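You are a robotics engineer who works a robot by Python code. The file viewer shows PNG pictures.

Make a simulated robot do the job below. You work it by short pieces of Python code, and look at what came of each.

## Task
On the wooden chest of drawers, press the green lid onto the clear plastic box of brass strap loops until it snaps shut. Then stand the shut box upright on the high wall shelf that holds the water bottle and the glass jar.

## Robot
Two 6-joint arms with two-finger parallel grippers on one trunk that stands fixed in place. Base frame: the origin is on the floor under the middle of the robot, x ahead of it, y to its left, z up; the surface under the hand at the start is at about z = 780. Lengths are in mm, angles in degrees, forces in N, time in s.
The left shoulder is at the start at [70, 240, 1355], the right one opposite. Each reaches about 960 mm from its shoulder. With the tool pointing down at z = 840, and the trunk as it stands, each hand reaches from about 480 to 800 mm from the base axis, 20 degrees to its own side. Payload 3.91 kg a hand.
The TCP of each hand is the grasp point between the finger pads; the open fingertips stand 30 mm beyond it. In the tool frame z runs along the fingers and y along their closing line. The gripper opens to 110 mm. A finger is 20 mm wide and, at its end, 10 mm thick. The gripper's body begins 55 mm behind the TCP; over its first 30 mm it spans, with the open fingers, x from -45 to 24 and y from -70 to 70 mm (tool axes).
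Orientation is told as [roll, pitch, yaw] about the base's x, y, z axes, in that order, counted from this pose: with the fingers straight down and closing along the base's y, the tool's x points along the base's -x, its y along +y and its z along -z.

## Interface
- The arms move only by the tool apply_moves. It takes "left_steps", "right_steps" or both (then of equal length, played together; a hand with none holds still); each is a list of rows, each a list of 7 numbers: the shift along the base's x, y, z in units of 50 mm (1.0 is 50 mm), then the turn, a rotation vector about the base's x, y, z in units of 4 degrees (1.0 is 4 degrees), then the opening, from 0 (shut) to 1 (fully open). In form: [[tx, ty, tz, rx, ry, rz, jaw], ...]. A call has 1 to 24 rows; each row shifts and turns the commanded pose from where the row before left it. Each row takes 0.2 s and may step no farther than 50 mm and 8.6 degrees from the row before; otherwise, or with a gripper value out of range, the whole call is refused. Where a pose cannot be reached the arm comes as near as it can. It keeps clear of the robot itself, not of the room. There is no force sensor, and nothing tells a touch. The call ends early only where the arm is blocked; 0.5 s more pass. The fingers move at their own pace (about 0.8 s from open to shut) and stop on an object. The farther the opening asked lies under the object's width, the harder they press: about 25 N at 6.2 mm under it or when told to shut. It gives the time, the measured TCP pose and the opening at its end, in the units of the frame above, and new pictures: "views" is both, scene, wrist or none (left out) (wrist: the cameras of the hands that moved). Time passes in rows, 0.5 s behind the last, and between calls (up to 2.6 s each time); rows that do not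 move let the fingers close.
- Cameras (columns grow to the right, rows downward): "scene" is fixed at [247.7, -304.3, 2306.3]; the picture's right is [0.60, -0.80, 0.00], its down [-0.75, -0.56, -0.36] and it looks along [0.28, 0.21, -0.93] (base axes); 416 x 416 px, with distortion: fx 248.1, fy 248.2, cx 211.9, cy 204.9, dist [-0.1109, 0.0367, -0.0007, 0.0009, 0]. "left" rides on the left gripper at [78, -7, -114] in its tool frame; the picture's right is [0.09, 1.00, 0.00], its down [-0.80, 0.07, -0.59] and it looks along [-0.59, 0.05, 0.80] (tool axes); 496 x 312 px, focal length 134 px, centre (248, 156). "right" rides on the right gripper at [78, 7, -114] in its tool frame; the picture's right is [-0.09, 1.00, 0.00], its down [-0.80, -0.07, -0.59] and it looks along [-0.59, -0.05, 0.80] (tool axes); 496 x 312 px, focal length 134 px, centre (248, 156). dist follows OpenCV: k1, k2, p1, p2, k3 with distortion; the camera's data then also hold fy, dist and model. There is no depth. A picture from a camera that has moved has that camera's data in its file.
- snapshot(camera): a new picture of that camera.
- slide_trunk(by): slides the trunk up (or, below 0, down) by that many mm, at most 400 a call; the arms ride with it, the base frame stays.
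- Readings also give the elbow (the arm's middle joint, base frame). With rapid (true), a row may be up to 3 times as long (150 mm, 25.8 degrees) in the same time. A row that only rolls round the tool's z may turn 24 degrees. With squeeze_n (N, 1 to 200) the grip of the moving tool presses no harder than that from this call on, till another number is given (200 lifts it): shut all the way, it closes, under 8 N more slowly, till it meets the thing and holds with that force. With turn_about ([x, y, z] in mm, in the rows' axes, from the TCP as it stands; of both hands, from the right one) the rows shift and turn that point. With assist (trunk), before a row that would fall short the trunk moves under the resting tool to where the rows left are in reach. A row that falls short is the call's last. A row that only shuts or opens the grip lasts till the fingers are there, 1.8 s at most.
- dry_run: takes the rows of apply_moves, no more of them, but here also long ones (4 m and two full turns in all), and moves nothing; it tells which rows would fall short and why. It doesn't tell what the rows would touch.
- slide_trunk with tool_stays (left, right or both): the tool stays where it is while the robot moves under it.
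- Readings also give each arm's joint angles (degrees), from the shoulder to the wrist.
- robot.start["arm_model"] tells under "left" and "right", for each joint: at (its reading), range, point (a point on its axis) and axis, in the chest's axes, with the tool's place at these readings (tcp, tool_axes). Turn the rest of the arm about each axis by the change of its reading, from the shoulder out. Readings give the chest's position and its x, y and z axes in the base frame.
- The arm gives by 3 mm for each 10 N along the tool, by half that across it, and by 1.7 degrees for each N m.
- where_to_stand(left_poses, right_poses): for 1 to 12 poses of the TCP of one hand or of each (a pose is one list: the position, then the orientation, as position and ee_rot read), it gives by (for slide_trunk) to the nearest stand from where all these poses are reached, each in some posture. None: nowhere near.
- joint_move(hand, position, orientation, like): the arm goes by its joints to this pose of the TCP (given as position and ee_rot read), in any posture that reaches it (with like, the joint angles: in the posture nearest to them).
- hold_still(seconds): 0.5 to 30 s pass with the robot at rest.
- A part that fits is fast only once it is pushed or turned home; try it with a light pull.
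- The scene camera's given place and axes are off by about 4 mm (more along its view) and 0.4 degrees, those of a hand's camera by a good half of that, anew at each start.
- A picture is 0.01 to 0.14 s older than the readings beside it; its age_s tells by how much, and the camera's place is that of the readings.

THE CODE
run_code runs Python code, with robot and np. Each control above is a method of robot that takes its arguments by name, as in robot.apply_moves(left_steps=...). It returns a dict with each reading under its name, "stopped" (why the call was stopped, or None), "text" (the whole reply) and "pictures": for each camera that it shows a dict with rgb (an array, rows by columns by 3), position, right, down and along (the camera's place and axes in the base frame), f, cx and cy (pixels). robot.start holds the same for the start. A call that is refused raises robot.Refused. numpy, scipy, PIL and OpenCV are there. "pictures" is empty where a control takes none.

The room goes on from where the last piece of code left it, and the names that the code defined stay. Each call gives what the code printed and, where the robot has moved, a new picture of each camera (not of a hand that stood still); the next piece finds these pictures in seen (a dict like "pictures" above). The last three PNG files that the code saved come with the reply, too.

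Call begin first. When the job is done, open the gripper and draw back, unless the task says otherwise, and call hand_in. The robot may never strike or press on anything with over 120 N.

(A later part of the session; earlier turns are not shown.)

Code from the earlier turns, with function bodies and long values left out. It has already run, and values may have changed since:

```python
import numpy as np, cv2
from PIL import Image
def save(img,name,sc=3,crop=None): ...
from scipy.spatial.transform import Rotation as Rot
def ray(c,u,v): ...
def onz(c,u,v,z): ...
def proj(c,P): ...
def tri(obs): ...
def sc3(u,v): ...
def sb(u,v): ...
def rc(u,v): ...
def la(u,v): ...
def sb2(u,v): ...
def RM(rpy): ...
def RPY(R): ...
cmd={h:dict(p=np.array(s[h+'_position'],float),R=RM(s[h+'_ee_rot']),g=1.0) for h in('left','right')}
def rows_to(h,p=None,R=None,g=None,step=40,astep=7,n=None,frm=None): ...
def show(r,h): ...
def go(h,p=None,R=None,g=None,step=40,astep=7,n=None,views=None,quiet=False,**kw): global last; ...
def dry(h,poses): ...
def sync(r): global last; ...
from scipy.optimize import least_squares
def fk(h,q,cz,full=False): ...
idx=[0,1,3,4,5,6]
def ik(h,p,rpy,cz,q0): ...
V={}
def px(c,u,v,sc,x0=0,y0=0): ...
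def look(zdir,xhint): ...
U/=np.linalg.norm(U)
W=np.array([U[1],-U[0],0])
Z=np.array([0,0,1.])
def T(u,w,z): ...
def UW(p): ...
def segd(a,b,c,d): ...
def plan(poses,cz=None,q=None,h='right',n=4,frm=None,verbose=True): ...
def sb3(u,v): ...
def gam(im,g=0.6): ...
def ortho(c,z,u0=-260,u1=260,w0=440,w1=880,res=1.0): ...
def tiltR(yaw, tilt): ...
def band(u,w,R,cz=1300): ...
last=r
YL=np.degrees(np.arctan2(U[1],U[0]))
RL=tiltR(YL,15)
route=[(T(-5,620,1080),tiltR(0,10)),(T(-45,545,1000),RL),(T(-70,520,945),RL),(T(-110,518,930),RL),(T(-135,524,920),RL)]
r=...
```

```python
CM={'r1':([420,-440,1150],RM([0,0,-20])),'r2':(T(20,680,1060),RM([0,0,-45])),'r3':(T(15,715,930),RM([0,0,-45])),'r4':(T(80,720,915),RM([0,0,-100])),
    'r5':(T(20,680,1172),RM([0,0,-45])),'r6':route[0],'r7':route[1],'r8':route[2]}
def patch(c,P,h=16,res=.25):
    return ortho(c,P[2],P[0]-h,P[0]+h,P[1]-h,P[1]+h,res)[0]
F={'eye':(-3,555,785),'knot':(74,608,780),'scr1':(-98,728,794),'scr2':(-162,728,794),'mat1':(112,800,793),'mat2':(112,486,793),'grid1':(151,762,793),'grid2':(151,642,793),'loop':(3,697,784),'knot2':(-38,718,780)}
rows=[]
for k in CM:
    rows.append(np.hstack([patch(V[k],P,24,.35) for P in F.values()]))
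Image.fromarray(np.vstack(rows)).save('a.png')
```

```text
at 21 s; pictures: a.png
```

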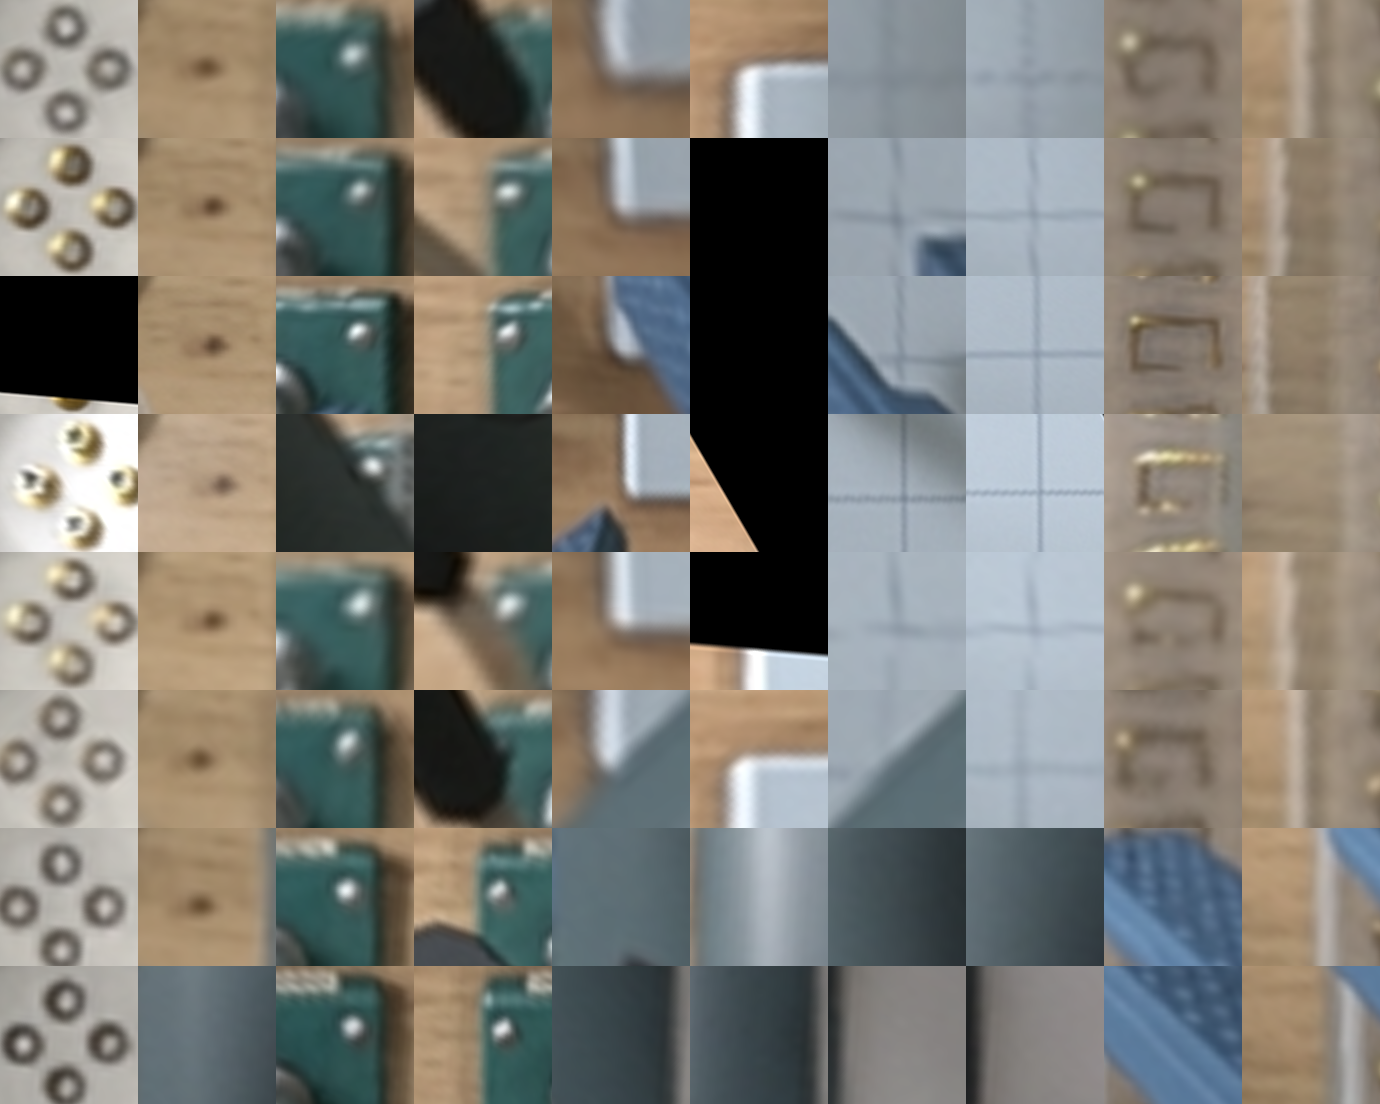

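```python
picks={'eye':{'r1':(65.5,69.2),'r2':(70.5,206.5),'r4':(80.5,485.5),'r5':(71,622.2),'r6':(60,761.5),'r7':(60.5,905.5),'r8':(64.5,1043.5)},
'knot':{'r1':(206,68),'r2':(212,206),'r3':(213,345),'r4':(224,484),'r5':(212,621),'r6':(200,760),'r7':(201,905)},
'scr1':{'r1':(352,54),'r2':(360,191),'r3':(359,333),'r4':(372,467),'r5':(360,604),'r6':(348,745),'r7':(347,891),'r8':(353,1028)},
'scr2':{'r2':(509,191),'r3':(508,333),'r5':(510,604),'r7':(499,892),'r8':(503,1029)},
'grid1':{'r1':(889,79),'r2':(899,218),'r3':(903,359),'r4':(905,498),'r5':(897,632)},
'grid2':{'r1':(1027,76),'r2':(1034,215),'r3':(1037,354),'r4':(1040,492),'r5':(1033,630),'r6':(1021,770)},
'loop':{'r1':(1170,68),'r2':(1176,205),'r3':(1176,344),'r4':(1182,482),'r5':(1177,620),'r6':(1165,759)}}
OBS=[]
for f,d in picks.items():
    for k,(x,y) in d.items():
        P=F[f];OBS.append((f,k,proj(V[k],T(P[0]-24+(x%138)*.35,P[1]-24+(y%138)*.35,P[2]))[0]))
RD={'r1':([417.3,-439.2,1148.],[-.1,0,-19.7]),'r2':([491.1,-467.6,1059.3],[-.1,.1,-45.2]),'r3':([512.5,-496.4,931.2],[-.1,.1,-45.2]),'r4':([562.1,-454.9,916.6],[0,0,-100]),
 'r5':([492.9,-468.7,1171.8],[0,0,-45]),'r6':([432.9,-444.2,1079.6],[0,9.8,0]),'r7':([349.8,-419.4,1000.8],[-.2,14.9,44.6]),'r8':([317.1,-415.4,946.],[0,14.9,44.5])}
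def camR(c): return np.stack([c['right'],c['down'],c['along']],1)
mt=np.mean([RM(RD[k][1]).T@(V[k]['position']-np.array(RD[k][0])) for k in RD],0)
mR=Rot.from_matrix([RM(RD[k][1]).T@camR(V[k]) for k in RD]).mean().as_matrix()
print(mt,mR.round(3).tolist())
def mkcam(p,R,m,rgb=None):
    Rc=R@Rot.from_rotvec(m[3:6],degrees=True).as_matrix()@mR
    return dict(position=np.array(p)+R@(mt+m[:3]),right=Rc[:,0],down=Rc[:,1],along=Rc[:,2],f=134.,cx=248.+m[6],cy=156.+m[7],rgb=rgb)
def bundle():
    global MM,C,PT,PO,DL
    ks=list(CM);fs=sorted({o[0] for o in OBS})
    def unpack(x): return x[:8],x[8:11],x[11:11+6*len(ks)].reshape(-1,6),x[11+6*len(ks):].reshape(-1,3)
    def pose(k,d): return np.array(CM[k][0],float)+d[:3],Rot.from_rotvec(d[3:],degrees=True).as_matrix()@CM[k][1]
    def res(x):
        m,dl,dv,pt=unpack(x);o=[m[:3]/2.3,m[3:6]/.25,(m[6:8]+.25)/.35,dl/2]
        cs={}
        for k,d in zip(ks,dv):
            p,R=pose(k,d);cs[k]=mkcam(p,R,m)
            o+=[(d[:3]-dl)/.8,d[3:]/.15,(p-np.array(RD[k][0]))/1.2,Rot.from_matrix(R@RM(RD[k][1]).T).as_rotvec(degrees=True)/.12]
        for f,k,uv in OBS: o.append((proj(cs[k],pt[fs.index(f)])[0]-uv)/.2)
        return np.concatenate(o)
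    x0=np.r_[np.zeros(11+6*len(ks)),np.concatenate([T(*F[f]) for f in fs])]
    r=least_squares(res,x0,loss='soft_l1')
    MM,DL,dv,pt=unpack(r.x)
    PO={k:pose(k,d) for k,d in zip(ks,dv)}
    C={k:mkcam(*PO[k],MM,V[k]['rgb']) for k in ks};PT=dict(zip(fs,pt))
    sd=np.sqrt(np.diag(np.linalg.inv(r.jac.T@r.jac)))
    print('mount',MM.round(2).tolist(),'sd',sd[:8].round(2).tolist(),'delta',DL,'rms px',np.std(r.fun[-2*len(OBS):])*.2)
    for k,d in zip(ks,dv): print(k,d.round(2).tolist())
    for f in fs: print(f,UW(PT[f]))
bundle()
```

```text
[  77.7    6.7 -113.2] [[-0.088, -0.801, -0.592], [0.996, -0.071, -0.052], [-0.0, -0.594, 0.804]]
mount [-1.59, -0.15, -1.01, 0.1, -0.17, -0.04, -0.4, -0.47] sd [1.14, 1.11, 2.45, 0.16, 0.18, 0.21, 0.3, 0.35] delta [-0.5  1.   0.3] rms px 0.08872653656099022
r1 [-2.29, 1.18, -0.2, -0.01, 0.05, 0.25]
r2 [-0.79, 0.99, -1.12, -0.02, 0.1, -0.14]
r3 [-0.64, 1.19, 0.12, 0.02, 0.06, -0.22]
r4 [-0.75, 0.74, 0.96, -0.02, 0.03, 0.08]
r5 [0.01, 1.15, 0.26, 0.03, -0.02, -0.02]
r6 [0.23, 0.33, 0.37, -0.03, -0.18, -0.01]
r7 [-1.11, 0.49, 0.42, -0.05, -0.1, -0.03]
r8 [0.64, 2.77, 0.95, 0.03, -0.07, -0.03]
eye [ -1.8 558.8 785.4]
grid1 [151.9 768.9 797.9]
grid2 [150.8 648.5 796.6]
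knot [ 77.1 611.4 779.5]
loop [  5.  700.1 787.2]
scr1 [-92.6 727.2 794.4]
scr2 [-152.3  727.   795.4]
at 21 s; pictures: none, as the robot has not moved
```

```python
def rrect(L,Wd,r,n=8):
    pts=[]
    for k,(sx,sy) in enumerate([(1,1),(-1,1),(-1,-1),(1,-1)]):
        a=np.linspace(0,np.pi/2,n)+k*np.pi/2
        pts.append(np.c_[sx*(L/2-r)+r*np.cos(a),sy*(Wd/2-r)+r*np.sin(a)])
    return np.vstack(pts)
def ring(u,w,ang,L,Wd,r,z,n=8):
    p=rrect(L,Wd,r,n);a=np.radians(ang);c_,s_=np.cos(a),np.sin(a)
    return (u+c_*p[:,0]-s_*p[:,1])[:,None]*U+(w+s_*p[:,0]+c_*p[:,1])[:,None]*W+z*Z
def sdpoly(poly,pts):
    h=cv2.convexHull(poly.astype(np.float32),returnPoints=False)[:,0];a=poly[h];b=np.roll(a,-1,0)
    e=b-a;n=np.c_[e[:,1],-e[:,0]];n/=np.linalg.norm(n,axis=1)[:,None]+1e-12
    if ((a.mean(0)-a[0])@n[0])>0:n=-n
    return ((pts[:,None]-a[None])*n[None]).sum(2).max(1)
def greenedge(c,seed,th=None):
    im=c['rgb'].astype(np.float32);g=(im[...,1]-im[...,0])
    g=cv2.resize(g,None,fx=4,fy=4,interpolation=cv2.INTER_CUBIC)
    gb=cv2.resize(im[...,1]-im[...,2],None,fx=4,fy=4,interpolation=cv2.INTER_CUBIC)
    m=((g>(th or 4))&(gb>8)).astype(np.uint8)
    cs,_=cv2.findContours(m,cv2.RETR_EXTERNAL,cv2.CHAIN_APPROX_NONE)
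    sp=(proj(c,seed)[0]+.5)*4
    cs=[k for k in cs if cv2.contourArea(k)>2000]
    k=max(cs,key=lambda k:cv2.pointPolygonTest(k,(float(sp[0]),float(sp[1])),True))
    p=(k[:,0]+.5)/4-.5
    p=p[(p[:,0]>1)&(p[:,1]>1)&(p[:,0]<494)]
    return p[::4]
E={k:greenedge(C[k],T(-135,524,815)) for k in ('r1','r2','r4','r5','r6','r7','r8')}
def lidm(x):
    u,w,a,L,Wd,r,z2,z1,ins=x
    A=np.vstack([ring(u,w,a,L-4,Wd-4,r-2,z2),ring(u,w,a,L,Wd,r,z2-2),ring(u,w,a,L,Wd,r,z1)])
    B=np.vstack([ring(u,w,a,L-2*ins,Wd-2*ins,max(r-ins,3),z) for z in(z1,780)])
    return A,B
def fitlid(ks,x0):
    def res(x):
        A,B=lidm(x)
        return np.concatenate([np.minimum(sdpoly(proj(C[k],A),E[k]),sdpoly(proj(C[k],B),E[k])) for k in ks])
    r=least_squares(res,x0,loss='cauchy',f_scale=.4);print(r.x,np.median(abs(r.fun)));return r.x
XL=fitlid(list(E),[-135,524,0,165,92,22,818,803,8])
def overlay(c,curves,pts=None,sc=6,crop=None,g=1):
    allp=np.vstack([proj(c,k) for k in curves])
    if crop is None:
        x0,y0=np.maximum(allp.min(0)-10,0).astype(int);x1,y1=np.minimum(allp.max(0)+10,c['rgb'].shape[1::-1]).astype(int)
    else: x0,y0,x1,y1=crop
    im=cv2.resize(gam(c['rgb'][y0:y1,x0:x1],g),None,fx=sc,fy=sc,interpolation=cv2.INTER_CUBIC)
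    cols=[(255,0,0),(0,0,255),(255,255,0),(255,0,255),(0,255,255)]
    for i,k in enumerate(curves):
        p=(proj(c,k)-[x0,y0]+.5)*sc-.5
        cv2.polylines(im,[np.round(p*16).astype(np.int32)],True,cols[i%5],1,cv2.LINE_AA,4)
    if pts is not None:
        for p in (pts-[x0,y0]+.5)*sc-.5: cv2.circle(im,(int(p[0]),int(p[1])),1,(255,255,255),-1)
    return im
def mosaic(ims,name,Wmax=1600):
    x=y=h=0;pos=[]
    for im in ims:
        if x+im.shape[1]>Wmax and x>0: x=0;y+=h;h=0
        pos.append((x,y));x+=im.shape[1];h=max(h,im.shape[0])
    M=np.zeros((y+h,max(p[0]+im.shape[1] for p,im in zip(pos,ims)),3),np.uint8)
    for (x,y),im in zip(pos,ims): M[y:y+im.shape[0],x:x+im.shape[1]]=im
    Image.fromarray(M).save(name);return pos
u,w,a,L,Wd,r_,z2,z1,ins=XL
cur=[ring(u,w,a,L-4,Wd-4,r_-2,z2),ring(u,w,a,L,Wd,r_,z1),ring(u,w,a,L-2*ins,Wd-2*ins,max(r_-ins,3),780)]
mosaic([overlay(C[k],cur,E[k],5) for k in E],'a.png')
```

```text
[-147.5  530.3   -0.3  170.9   98.2   31.5  808.2  793.2    6.8] 0.244914737629617
at 21 s; pictures: a.png
```

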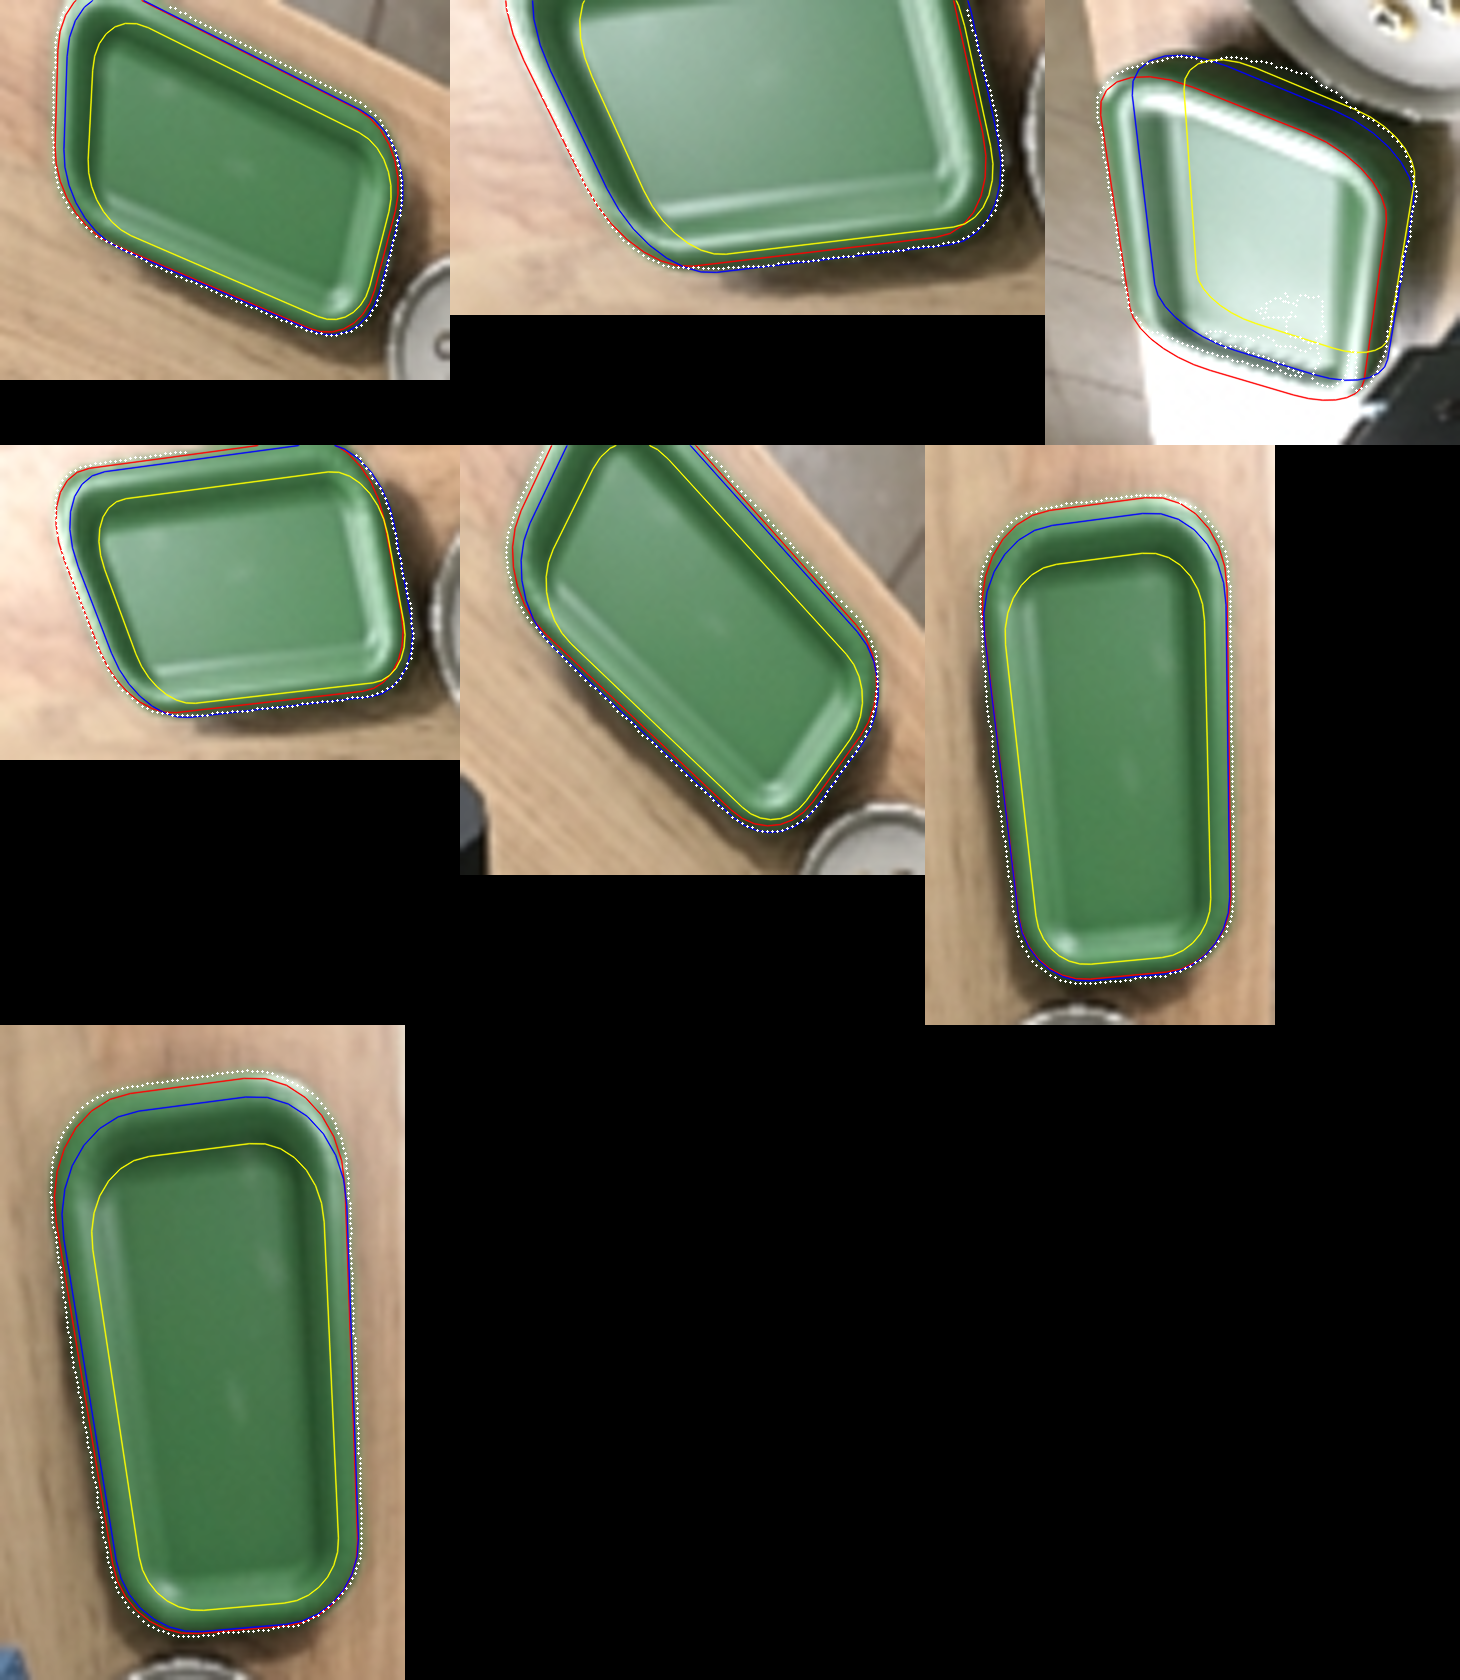

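```python
from scipy.ndimage import map_coordinates
def dense(cur,step=3):
    c=np.vstack([cur,cur[:1]]);d=np.r_[0,np.cumsum(np.linalg.norm(np.diff(c,axis=0),axis=1))]
    t=np.arange(0,d[-1],step);return np.stack([np.interp(t,d,c[:,i]) for i in range(3)],1)
GM=np.zeros((312,496),np.uint8)
cv2.fillPoly(GM,[(np.array([(600,392),(570,400),(430,525),(380,620),(235,850),(235,936),(1300,936),(1300,800),(1110,560),(1060,485),(975,395),(915,362),(880,370),(880,440),(915,495),(590,510),(622,440)])/3).astype(np.int32)],1)
def rimedge(c,cur,rad=2.5,mask=GM):
    im=c['rgb'].astype(float);f=im[...,2]/(im[...,0]+10)
    P=dense(cur);p=proj(c,P);t=np.roll(p,-1,0)-np.roll(p,1,0);t/=np.linalg.norm(t,axis=1)[:,None]
    n=np.c_[t[:,1],-t[:,0]]
    if ((p-p.mean(0))*n).sum()<0:n=-n
    ss=np.arange(-rad,rad+.01,.1);out=[]
    for a,b in zip(p,n):
        if not(3<a[0]<492 and 3<a[1]<308) or mask[int(a[1]),int(a[0])]: continue
        q=a+ss[:,None]*b;v=map_coordinates(f,[q[:,1],q[:,0]],order=3,prefilter=False);g=-np.gradient(v)
        i=g.argmax()
        if 0<i<len(ss)-1 and g[i]>.003: out.append(q[i])
    return np.array(out)
XB=np.array([4,698,90,155,84,24,845.])
bk=['r1','r2','r3','r4','r5','r6','r7','r8']
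for it,rad in enumerate((4,3,2,1.5)):
    EB={k:rimedge(C[k],ring(*XB),rad) for k in bk}
    rr=least_squares(lambda x:np.concatenate([sdpoly(proj(C[k],ring(*x)),EB[k]) for k in bk]),XB,loss='cauchy',f_scale=.3);XB=rr.x;print(XB,np.median(abs(rr.fun)))
mosaic([overlay(C[k],[ring(*XB)],EB[k],5) for k in bk],'a.png')
```

```text
[  4.4 699.9  89.5 164.   92.2  26.7 838.7] 0.12112115567115267
[  4.4 700.   89.4 164.2  92.3  26.8 838.6] 0.11916698051508717
[  4.4 700.   89.4 164.2  92.3  26.8 838.6] 0.10405465675909964
[  4.4 699.9  89.5 164.1  92.3  26.7 838.7] 0.10281757167781427
at 21 s; pictures: a.png
```

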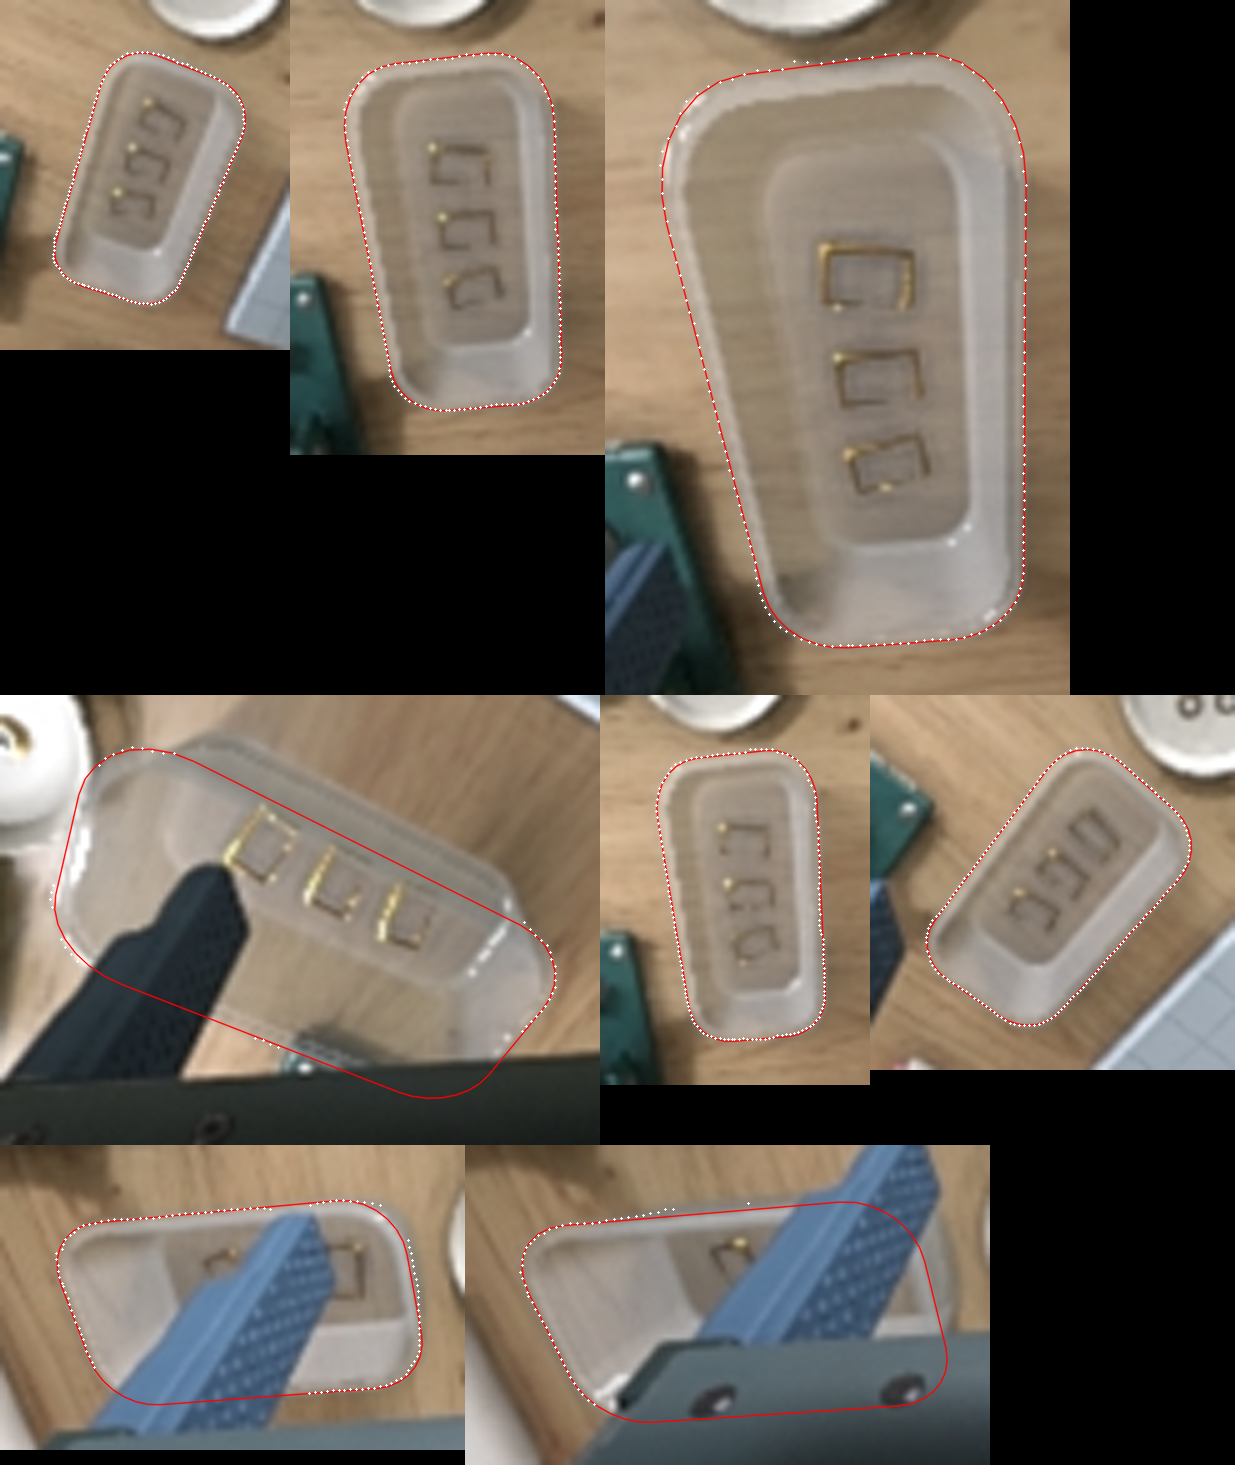

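```python
for tilt in (15,20):
    for rel in range(370,451,10):
        qq,e=ik('right',T(-147.5+18*np.tan(np.radians(tilt)),530.3,821)-DL,tiltR(YL,tilt),821+rel,[-55,110,0,120,80,-40,0]);print(tilt,rel,qq[idx],round(e,1))
print(last['chest position'],cmd['right']['p'])
print('lever',UW(tri([px(C['r1'],558,282,3),px(C['r2'],358,277,3),px(C['r7'],420,205,3)])[0]))
```

```text
15 370 [-38.4  90.  129.4  63.9 -77.4   1.5] 9.7
15 380 [-39.9  90.  128.8  62.9 -75.6   1.4] 5.4
15 390 [-41.3  90.  128.1  62.  -73.9   1.4] 0.8
15 400 [-50.1 101.5 127.2  63.1 -61.4   8.3] 0.0
15 410 [-55.  107.1 126.2  62.6 -55.2  12.3] 0.0
15 420 [-58.9 111.3 125.2  61.7 -50.4  15.8] 0.0
15 430 [-62.3 114.8 124.1  60.7 -46.6  19.1] 0.0
15 440 [-65.4 117.8 123.   59.4 -43.2  22.3] 0.0
15 450 [-66.  117.4 122.4  59.  -42.4  21.9] 6.6
20 370 [-46.5 103.9 129.3  67.7 -68.1   8.6] 0.0
20 380 [-50.7 108.5 128.4  67.5 -62.6  11.5] 0.0
20 390 [-54.4 112.2 127.5  67.1 -58.1  14. ] 0.0
20 400 [-57.7 115.4 126.5  66.4 -54.3  16.5] 0.0
20 410 [-60.7 118.2 125.5  65.7 -50.9  18.8] 0.0
20 420 [-63.5 120.8 124.4  64.9 -47.8  21.2] 0.0
20 430 [-66.  122.9 123.4  64.1 -45.3  23.2] 0.6
20 440 [-66.  121.7 122.8  63.7 -45.   22.2] 8.8
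20 450 [-66.  120.5 122.4  63.3 -44.8  21.3] 17.0
[3.4, 1.0, 1324.4] [ 315.8 -419.   945. ]
lever [-122.2  623.1 1008.4]
at 21 s; pictures: none, as the robot has not moved
```

```python
def slide(by,**kw):
    global last
    r=robot.slide_trunk(by=by,**kw); last=r
    for h in('left','right'):
        if kw.get('tool_stays') not in (h,'both'): cmd[h]['p']=cmd[h]['p']+[0,0,by]
    show(r,'right');return r
def rec(k,r):
    V[k]=r['pictures']['right'] if 'right' in r['pictures'] else robot.snapshot(camera='right')['pictures']['right']
    CM[k]=(cmd['right']['p'].copy(),cmd['right']['R'].copy());RD[k]=(r['right_position'],r['right_ee_rot'])
    p=.65*(CM[k][0]+DL)+.35*np.array(RD[k][0]);R=Rot.from_matrix([CM[k][1],RM(RD[k][1])]).mean([.4,.6]).as_matrix()
    PO[k]=(p,R);C[k]=mkcam(p,R,MM,V[k]['rgb'])
    print(k,'cmd',UW(CM[k][0]+DL),'read',UW(np.array(RD[k][0])))
slide(-60)
RL=tiltR(YL+.3,20)
route=[(T(-105,520,880),RL),(T(-141,530.3,865)-DL,RL)]
plan(route,n=2);dry('right',route)
for p,R in route: r=go('right',p,R,views='wrist',step=12,astep=2)
rec('r9',r);save(V['r9']['rgb'],'a.png',3)
```

```text
right [ 315.9 -417.   886. ] [ 0.1 14.9 44.5] grip 109.9 q [-59.0, 134.2, 0.0, 129.1, 70.4, -39.1, 29.2] elb [324.1, -531.7, 1394.8] chestz 1266.3 stopped None
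[-87.5 520.  882.5] [-0.  17.5 44.8] q [-59.7 131.3 128.6  70.6 -42.8  26.5] e 0.0 elb [-162.   610.4 1386.9] lev fore 151 hand 125
[-105.  520.  880.] [ 0. 20. 45.] q [-59.9 128.5 128.5  70.3 -46.6  24.6] e 0.0 elb [-180.1  610.5 1378.1] lev fore 143 hand 119
[-123.2  525.7  872.4] [ 0. 20. 45.] q [-59.3 122.3 127.5  68.1 -50.1  21. ] e 0.0 elb [-221.2  606.1 1362.1] lev fore 125 hand 107
[-141.3  531.4  864.7] [ 0. 20. 45.] q [-58.1 115.8 126.4  66.2 -53.8  16.6] e 0.0 elb [-263.4  596.4 1344.4] lev fore 109 hand 96
every row is in reach
right [ 292.2 -440.7  880.4] [ 0.3 19.9 45.1] grip 109.9 q [-59.7, 128.9, 0.0, 128.8, 70.3, -46.3, 25.1] elb [305.4, -558.2, 1380.3] chestz 1266.3 stopped None
right [ 273.3 -477.   865.2] [ 0.1 19.9 44.9] grip 109.9 q [-57.8, 115.7, 0.0, 126.7, 66.3, -53.9, 16.8] elb [231.6, -610.8, 1346.9] chestz 1265.8 stopped None
r9 cmd [-141.   530.3  865. ] read [-141.   531.3  865.2]
at 25 s; pictures: scene, right, left, a.png
```

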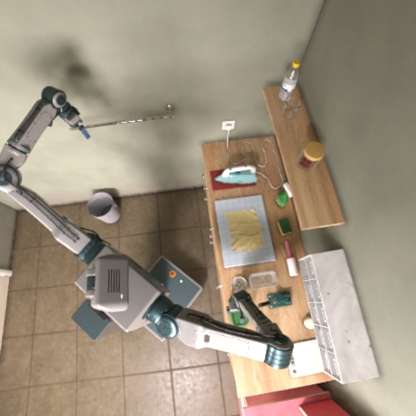

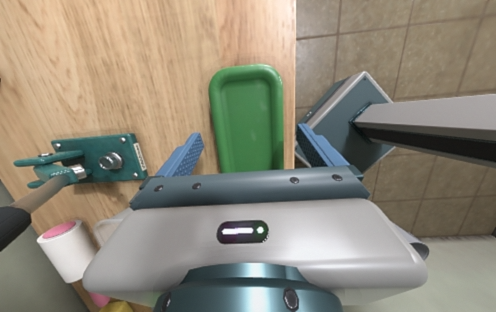

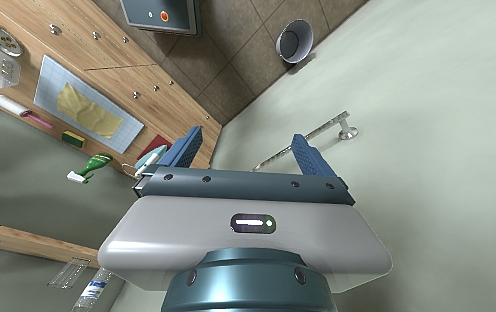

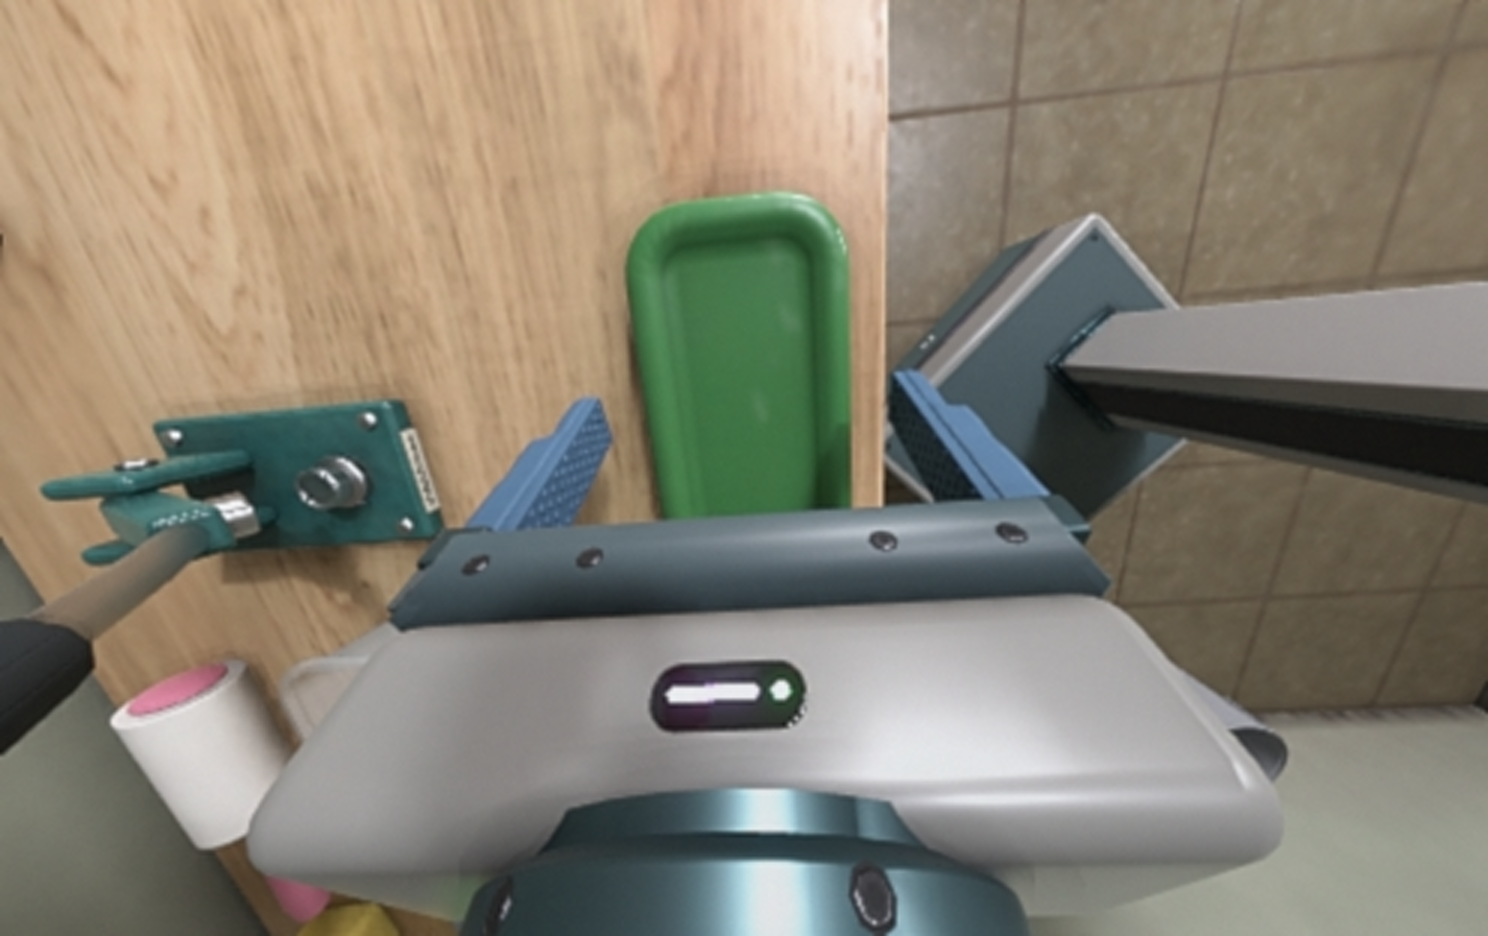

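```python
def ge(k,seed):
    p=greenedge(C[k],seed);return p[GM[p[:,1].astype(int),p[:,0].astype(int)]==0]
E['r9']=ge('r9',T(-160,530,810))
XL=fitlid(['r1','r2','r5','r6','r7','r8','r9','r4'],XL)
def lidcur(x):
    u,w,a,L,Wd,r_,z2,z1,ins=x
    return [ring(u,w,a,L-4,Wd-4,r_-2,z2),ring(u,w,a,L,Wd,r_,z1),ring(u,w,a,L-2*ins,Wd-2*ins,max(r_-ins,3),780)]
def pads(k,g=110):
    p,R=PO[k];return [p+np.array([[-10,sg*g/2,30],[10,sg*g/2,30],[10,sg*g/2,-30],[-10,sg*g/2,-30]])@R.T for sg in(1,-1)]
mosaic([overlay(C['r9'],lidcur(XL)+pads('r9'),E['r9'],8,crop=(160,50,340,200))],'a.png')
```

```text
[-147.7  530.5   -0.4  171.2   98.2   31.4  808.3  793.6    6.9] 0.26891345272935235
at 25 s; pictures: a.png
```

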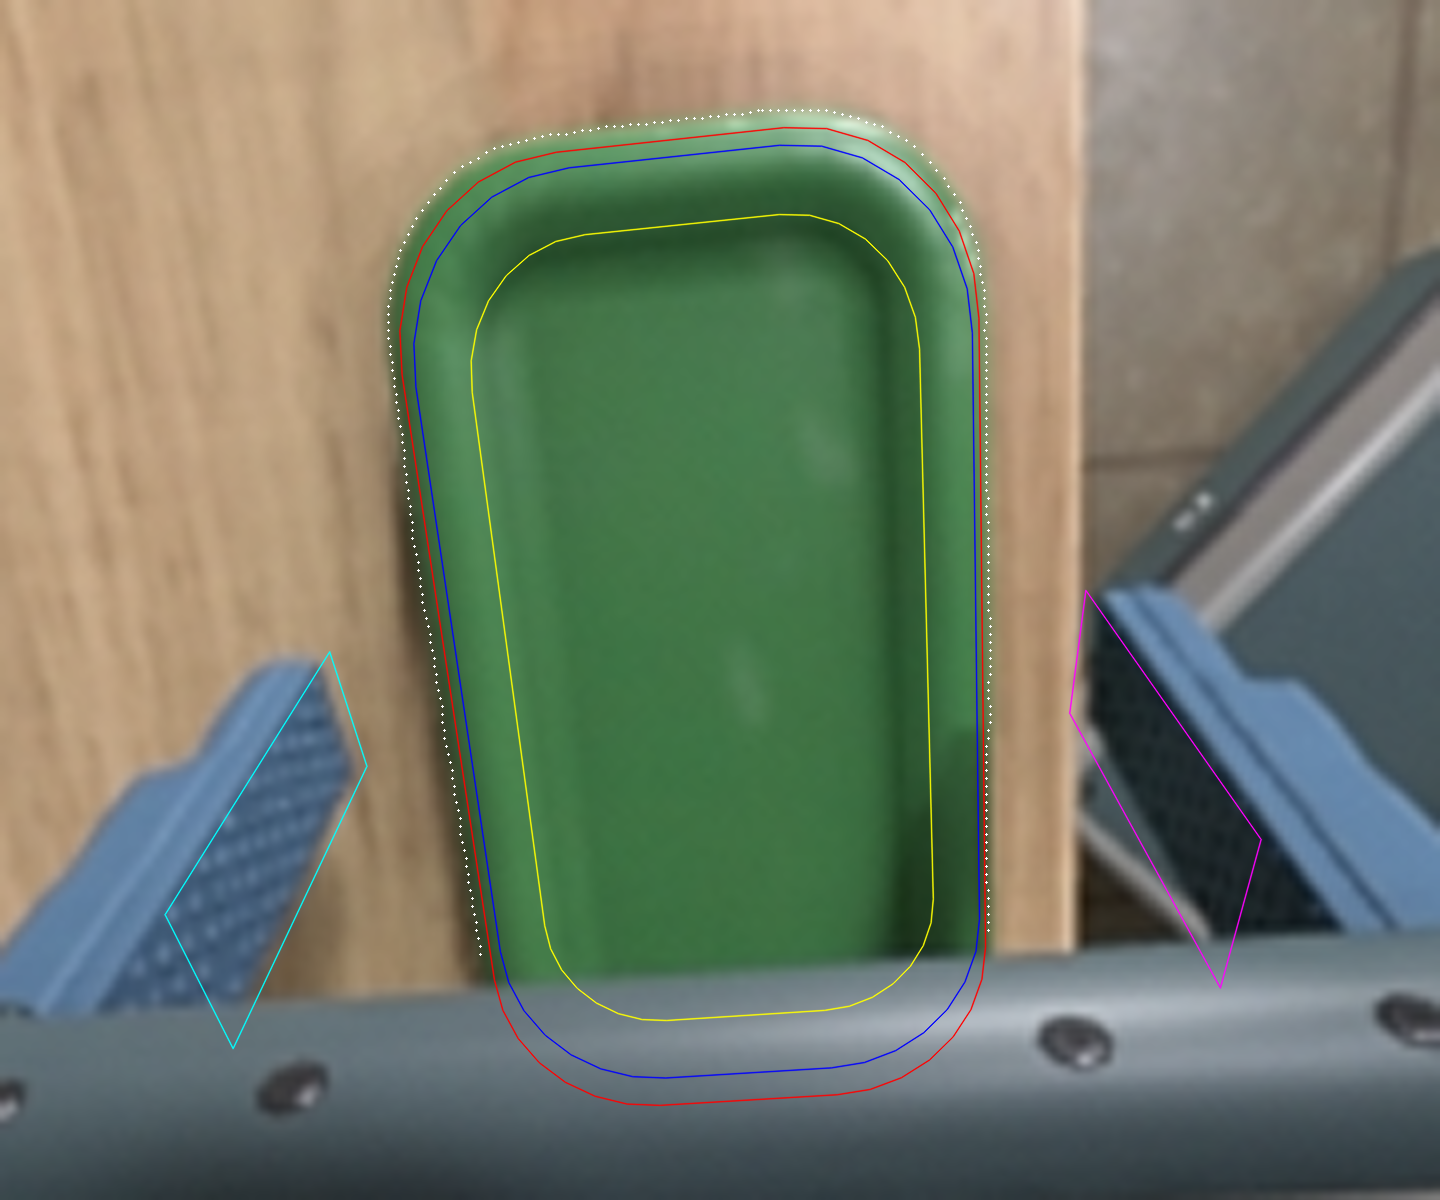

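```python
r=slide(-30)
r=go('right',T(-141.2,530.3,821.5)-DL,step=5,views='wrist');rec('r10',r)
mosaic([overlay(C['r10'],lidcur(XL)+pads('r10'),None,8,crop=(160,50,340,200))],'a.png')
```

```text
right [ 273.2 -474.5  835.7] [ 0.1 19.9 44.9] grip 109.9 q [-57.8, 115.8, 0.0, 126.7, 66.3, -53.8, 16.8] elb [230.8, -609.3, 1314.1] chestz 1236.4 stopped None
right [ 275.  -474.4  822.8] [ 0.3 20.  45. ] grip 109.9 q [-61.6, 119.4, 0.0, 125.4, 65.4, -49.7, 19.8] elb [258.5, -599.7, 1315.9] chestz 1236.7 stopped None
r10 cmd [-141.2  530.3  821.5] read [-138.   530.7  822.8]
at 27 s; pictures: scene, right, left, a.png
```

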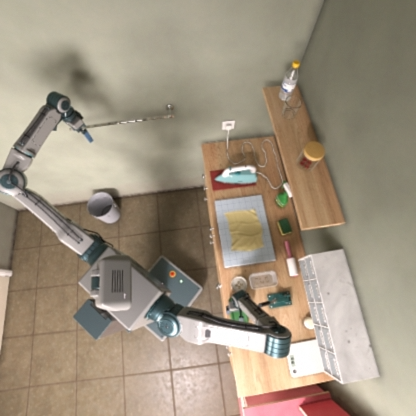

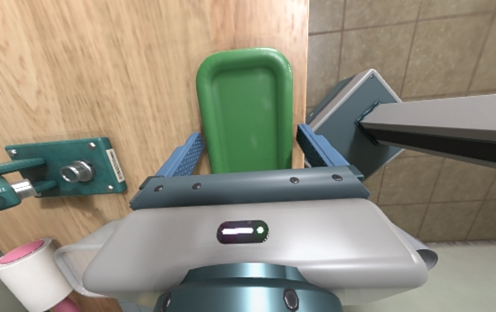

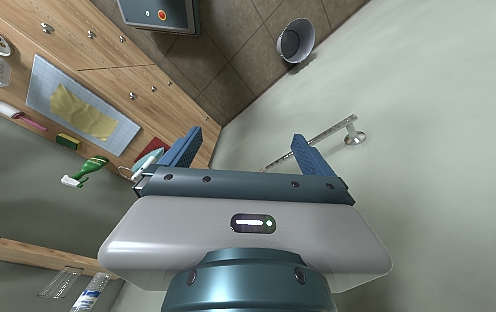

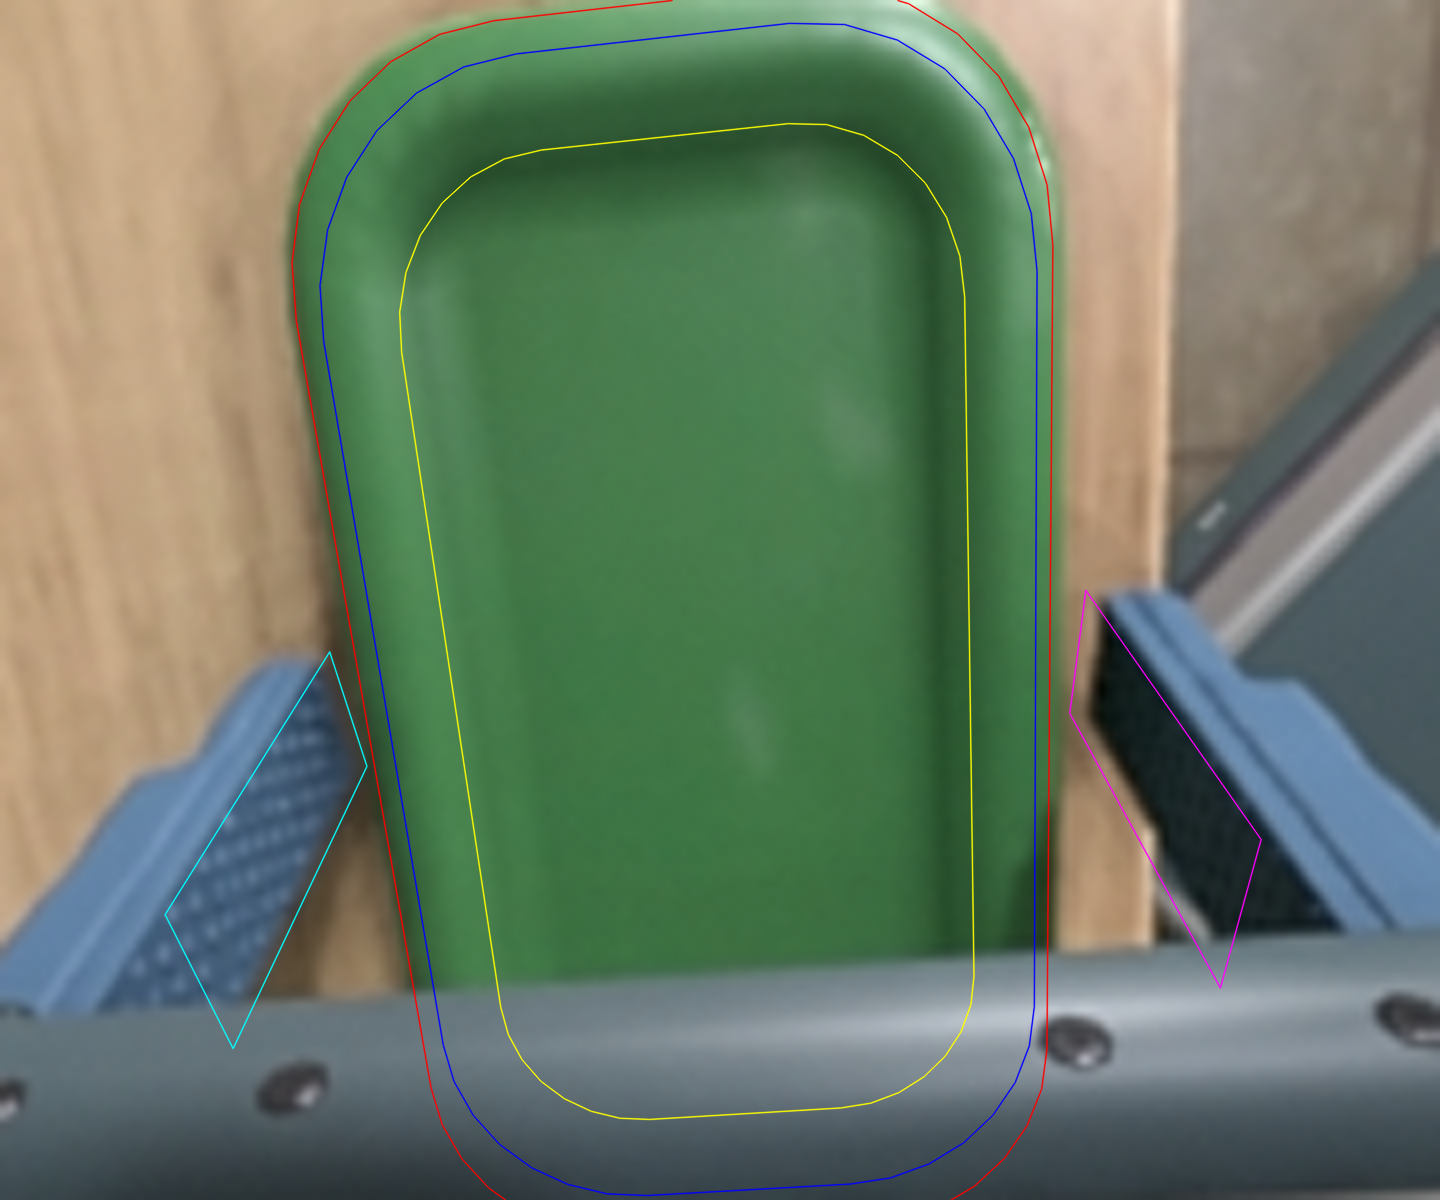

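```python
r=go('right',T(-141.8,530.0,819.5)-DL,step=5,views='wrist');rec('r11',r)
r=go('right',g=0.0,views='wrist');rec('r12',r)
mosaic([overlay(C[k],lidcur(XL),None,5,crop=(170,35,330,190)) for k in('r11','r12')],'a.png')
```

```text
right [ 273.7 -476.1  819.4] [ 0.3 20.  45. ] grip 109.9 q [-62.2, 119.8, 0.0, 125.2, 65.0, -49.1, 20.4] elb [260.0, -598.6, 1315.0] chestz 1236.7 stopped None
r11 cmd [-141.8  530.   819.5] read [-140.1  531.   819.4]
right [ 273.4 -476.2  819.4] [ 0.2 20.2 45. ] grip 96.9 q [-62.2, 119.9, 0.0, 125.1, 65.2, -49.0, 20.2] elb [260.9, -593.7, 1315.1] chestz 1236.7 stopped None
r12 cmd [-141.8  530.   819.5] read [-140.4  530.9  819.4]
at 29 s; pictures: scene, right, a.png
```

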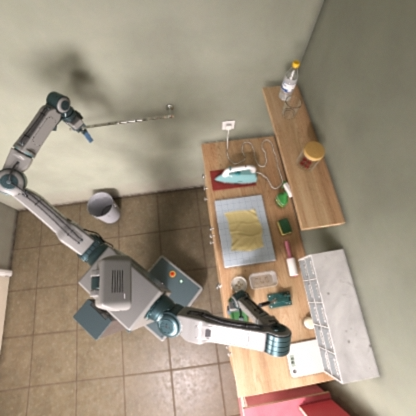

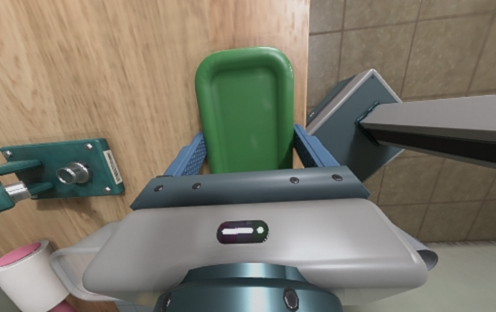

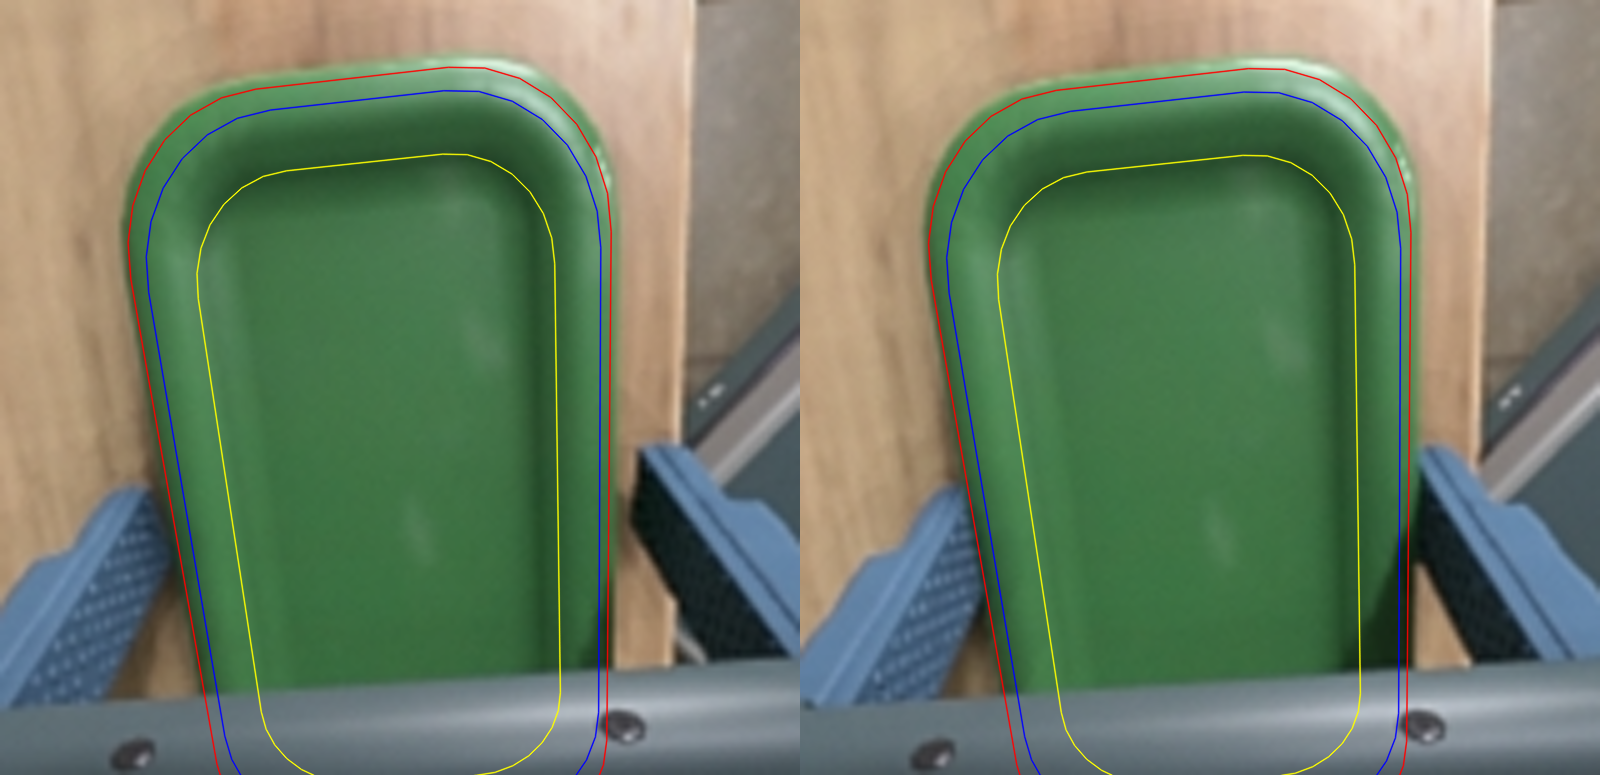

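```python
r=slide(75);r=robot.hold_still(seconds=.5);rec('r13',r)
a=V['r12']['rgb'];b=V['r13']['rgb']
save(np.hstack([a[35:190,170:330],b[35:190,170:330]]),'a.png',5)
RB=tiltR(YL-89.5+(.3-.4),20)   # lid long axis turned onto the box's long axis
route=[(T(-105,522,915),RL),(T(-55,530,940),RL),(T(-20,570,955),tiltR(10,20)),(T(0,620,955),RB),(T(4.4,706,930),RB)]
plan(route,n=2);dry('right',route)
```

```text
right [ 274.1 -474.4  894.3] [ 0.1 20.3 45. ] grip 96.9 q [-62.4, 120.2, 0.0, 125.1, 65.3, -48.9, 20.4] elb [261.7, -591.9, 1386.7] chestz 1311.3 stopped None
r13 cmd [-141.8  530.   894.5] read [-138.9  530.1  894.4]
[-123.6  526.5  904.6] [ 0. 20. 45.] q [-62.4 124.9 126.1  67.1 -46.9  23.3] e 0.0 elb [-201.1  611.9 1403. ] lev fore 140 hand 101
[-105.  522.  915.] [ 0. 20. 45.] q [-62.1 130.1 127.2  69.6 -44.5  25.9] e 0.0 elb [-166.7  613.7 1418.3] lev fore 158 hand 111
[-80.  526.  927.5] [ 0. 20. 45.] q [-61.1 136.6 126.8  75.2 -41.   25.9] e 0.0 elb [-124.8  610.5 1438.8] lev fore 178 hand 118
[-55. 530. 940.] [ 0. 20. 45.] q [-60.  142.7 126.1  81.7 -37.7  24.4] e 0.0 elb [ -85.8  602.3 1458.4] lev fore 199 hand 127
[-37.5 550.  947.5] [-0.  20.  27.5] q [-58.3 143.2 120.2 101.5 -36.2  21.4] e 0.0 elb [ -85.8  598.4 1468. ] lev fore 200 hand 123
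[-20. 570. 955.] [ 0. 20. 10.] q [-57.3 143.  114.4 119.  -36.9  20.3] e 0.0 elb [ -89.1  596.9 1472.4] lev fore 205 hand 125
[-10. 595. 955.] [  0.   20.  -17.5] q [-57.1 138.9 107.7 135.2 -38.5  27.6] e 0.0 elb [-115.9  601.7 1463.4] lev fore 197 hand 124
[  0. 620. 955.] [  0.   20.  -44.9] q [-56.8 134.9 103.  146.6 -38.   40.2] e 0.0 elb [-143.4  604.5 1454.2] lev fore 191 hand 126
[  2.2 663.  942.5] [  0.   20.  -44.9] q [-61.4 137.1  93.9 155.4 -41.4  31. ] e 0.0 elb [-120.8  610.6 1438.8] lev fore 204 hand 127
[  4.4 706.  930. ] [  0.   20.  -44.9] q [-66.  139.   84.6 162.5 -45.5  23.8] e 3.0 elb [-101.4  615.8 1420. ] lev fore 222 hand 127
every row is in reach
at 31 s; pictures: scene, right, left, a.png
```

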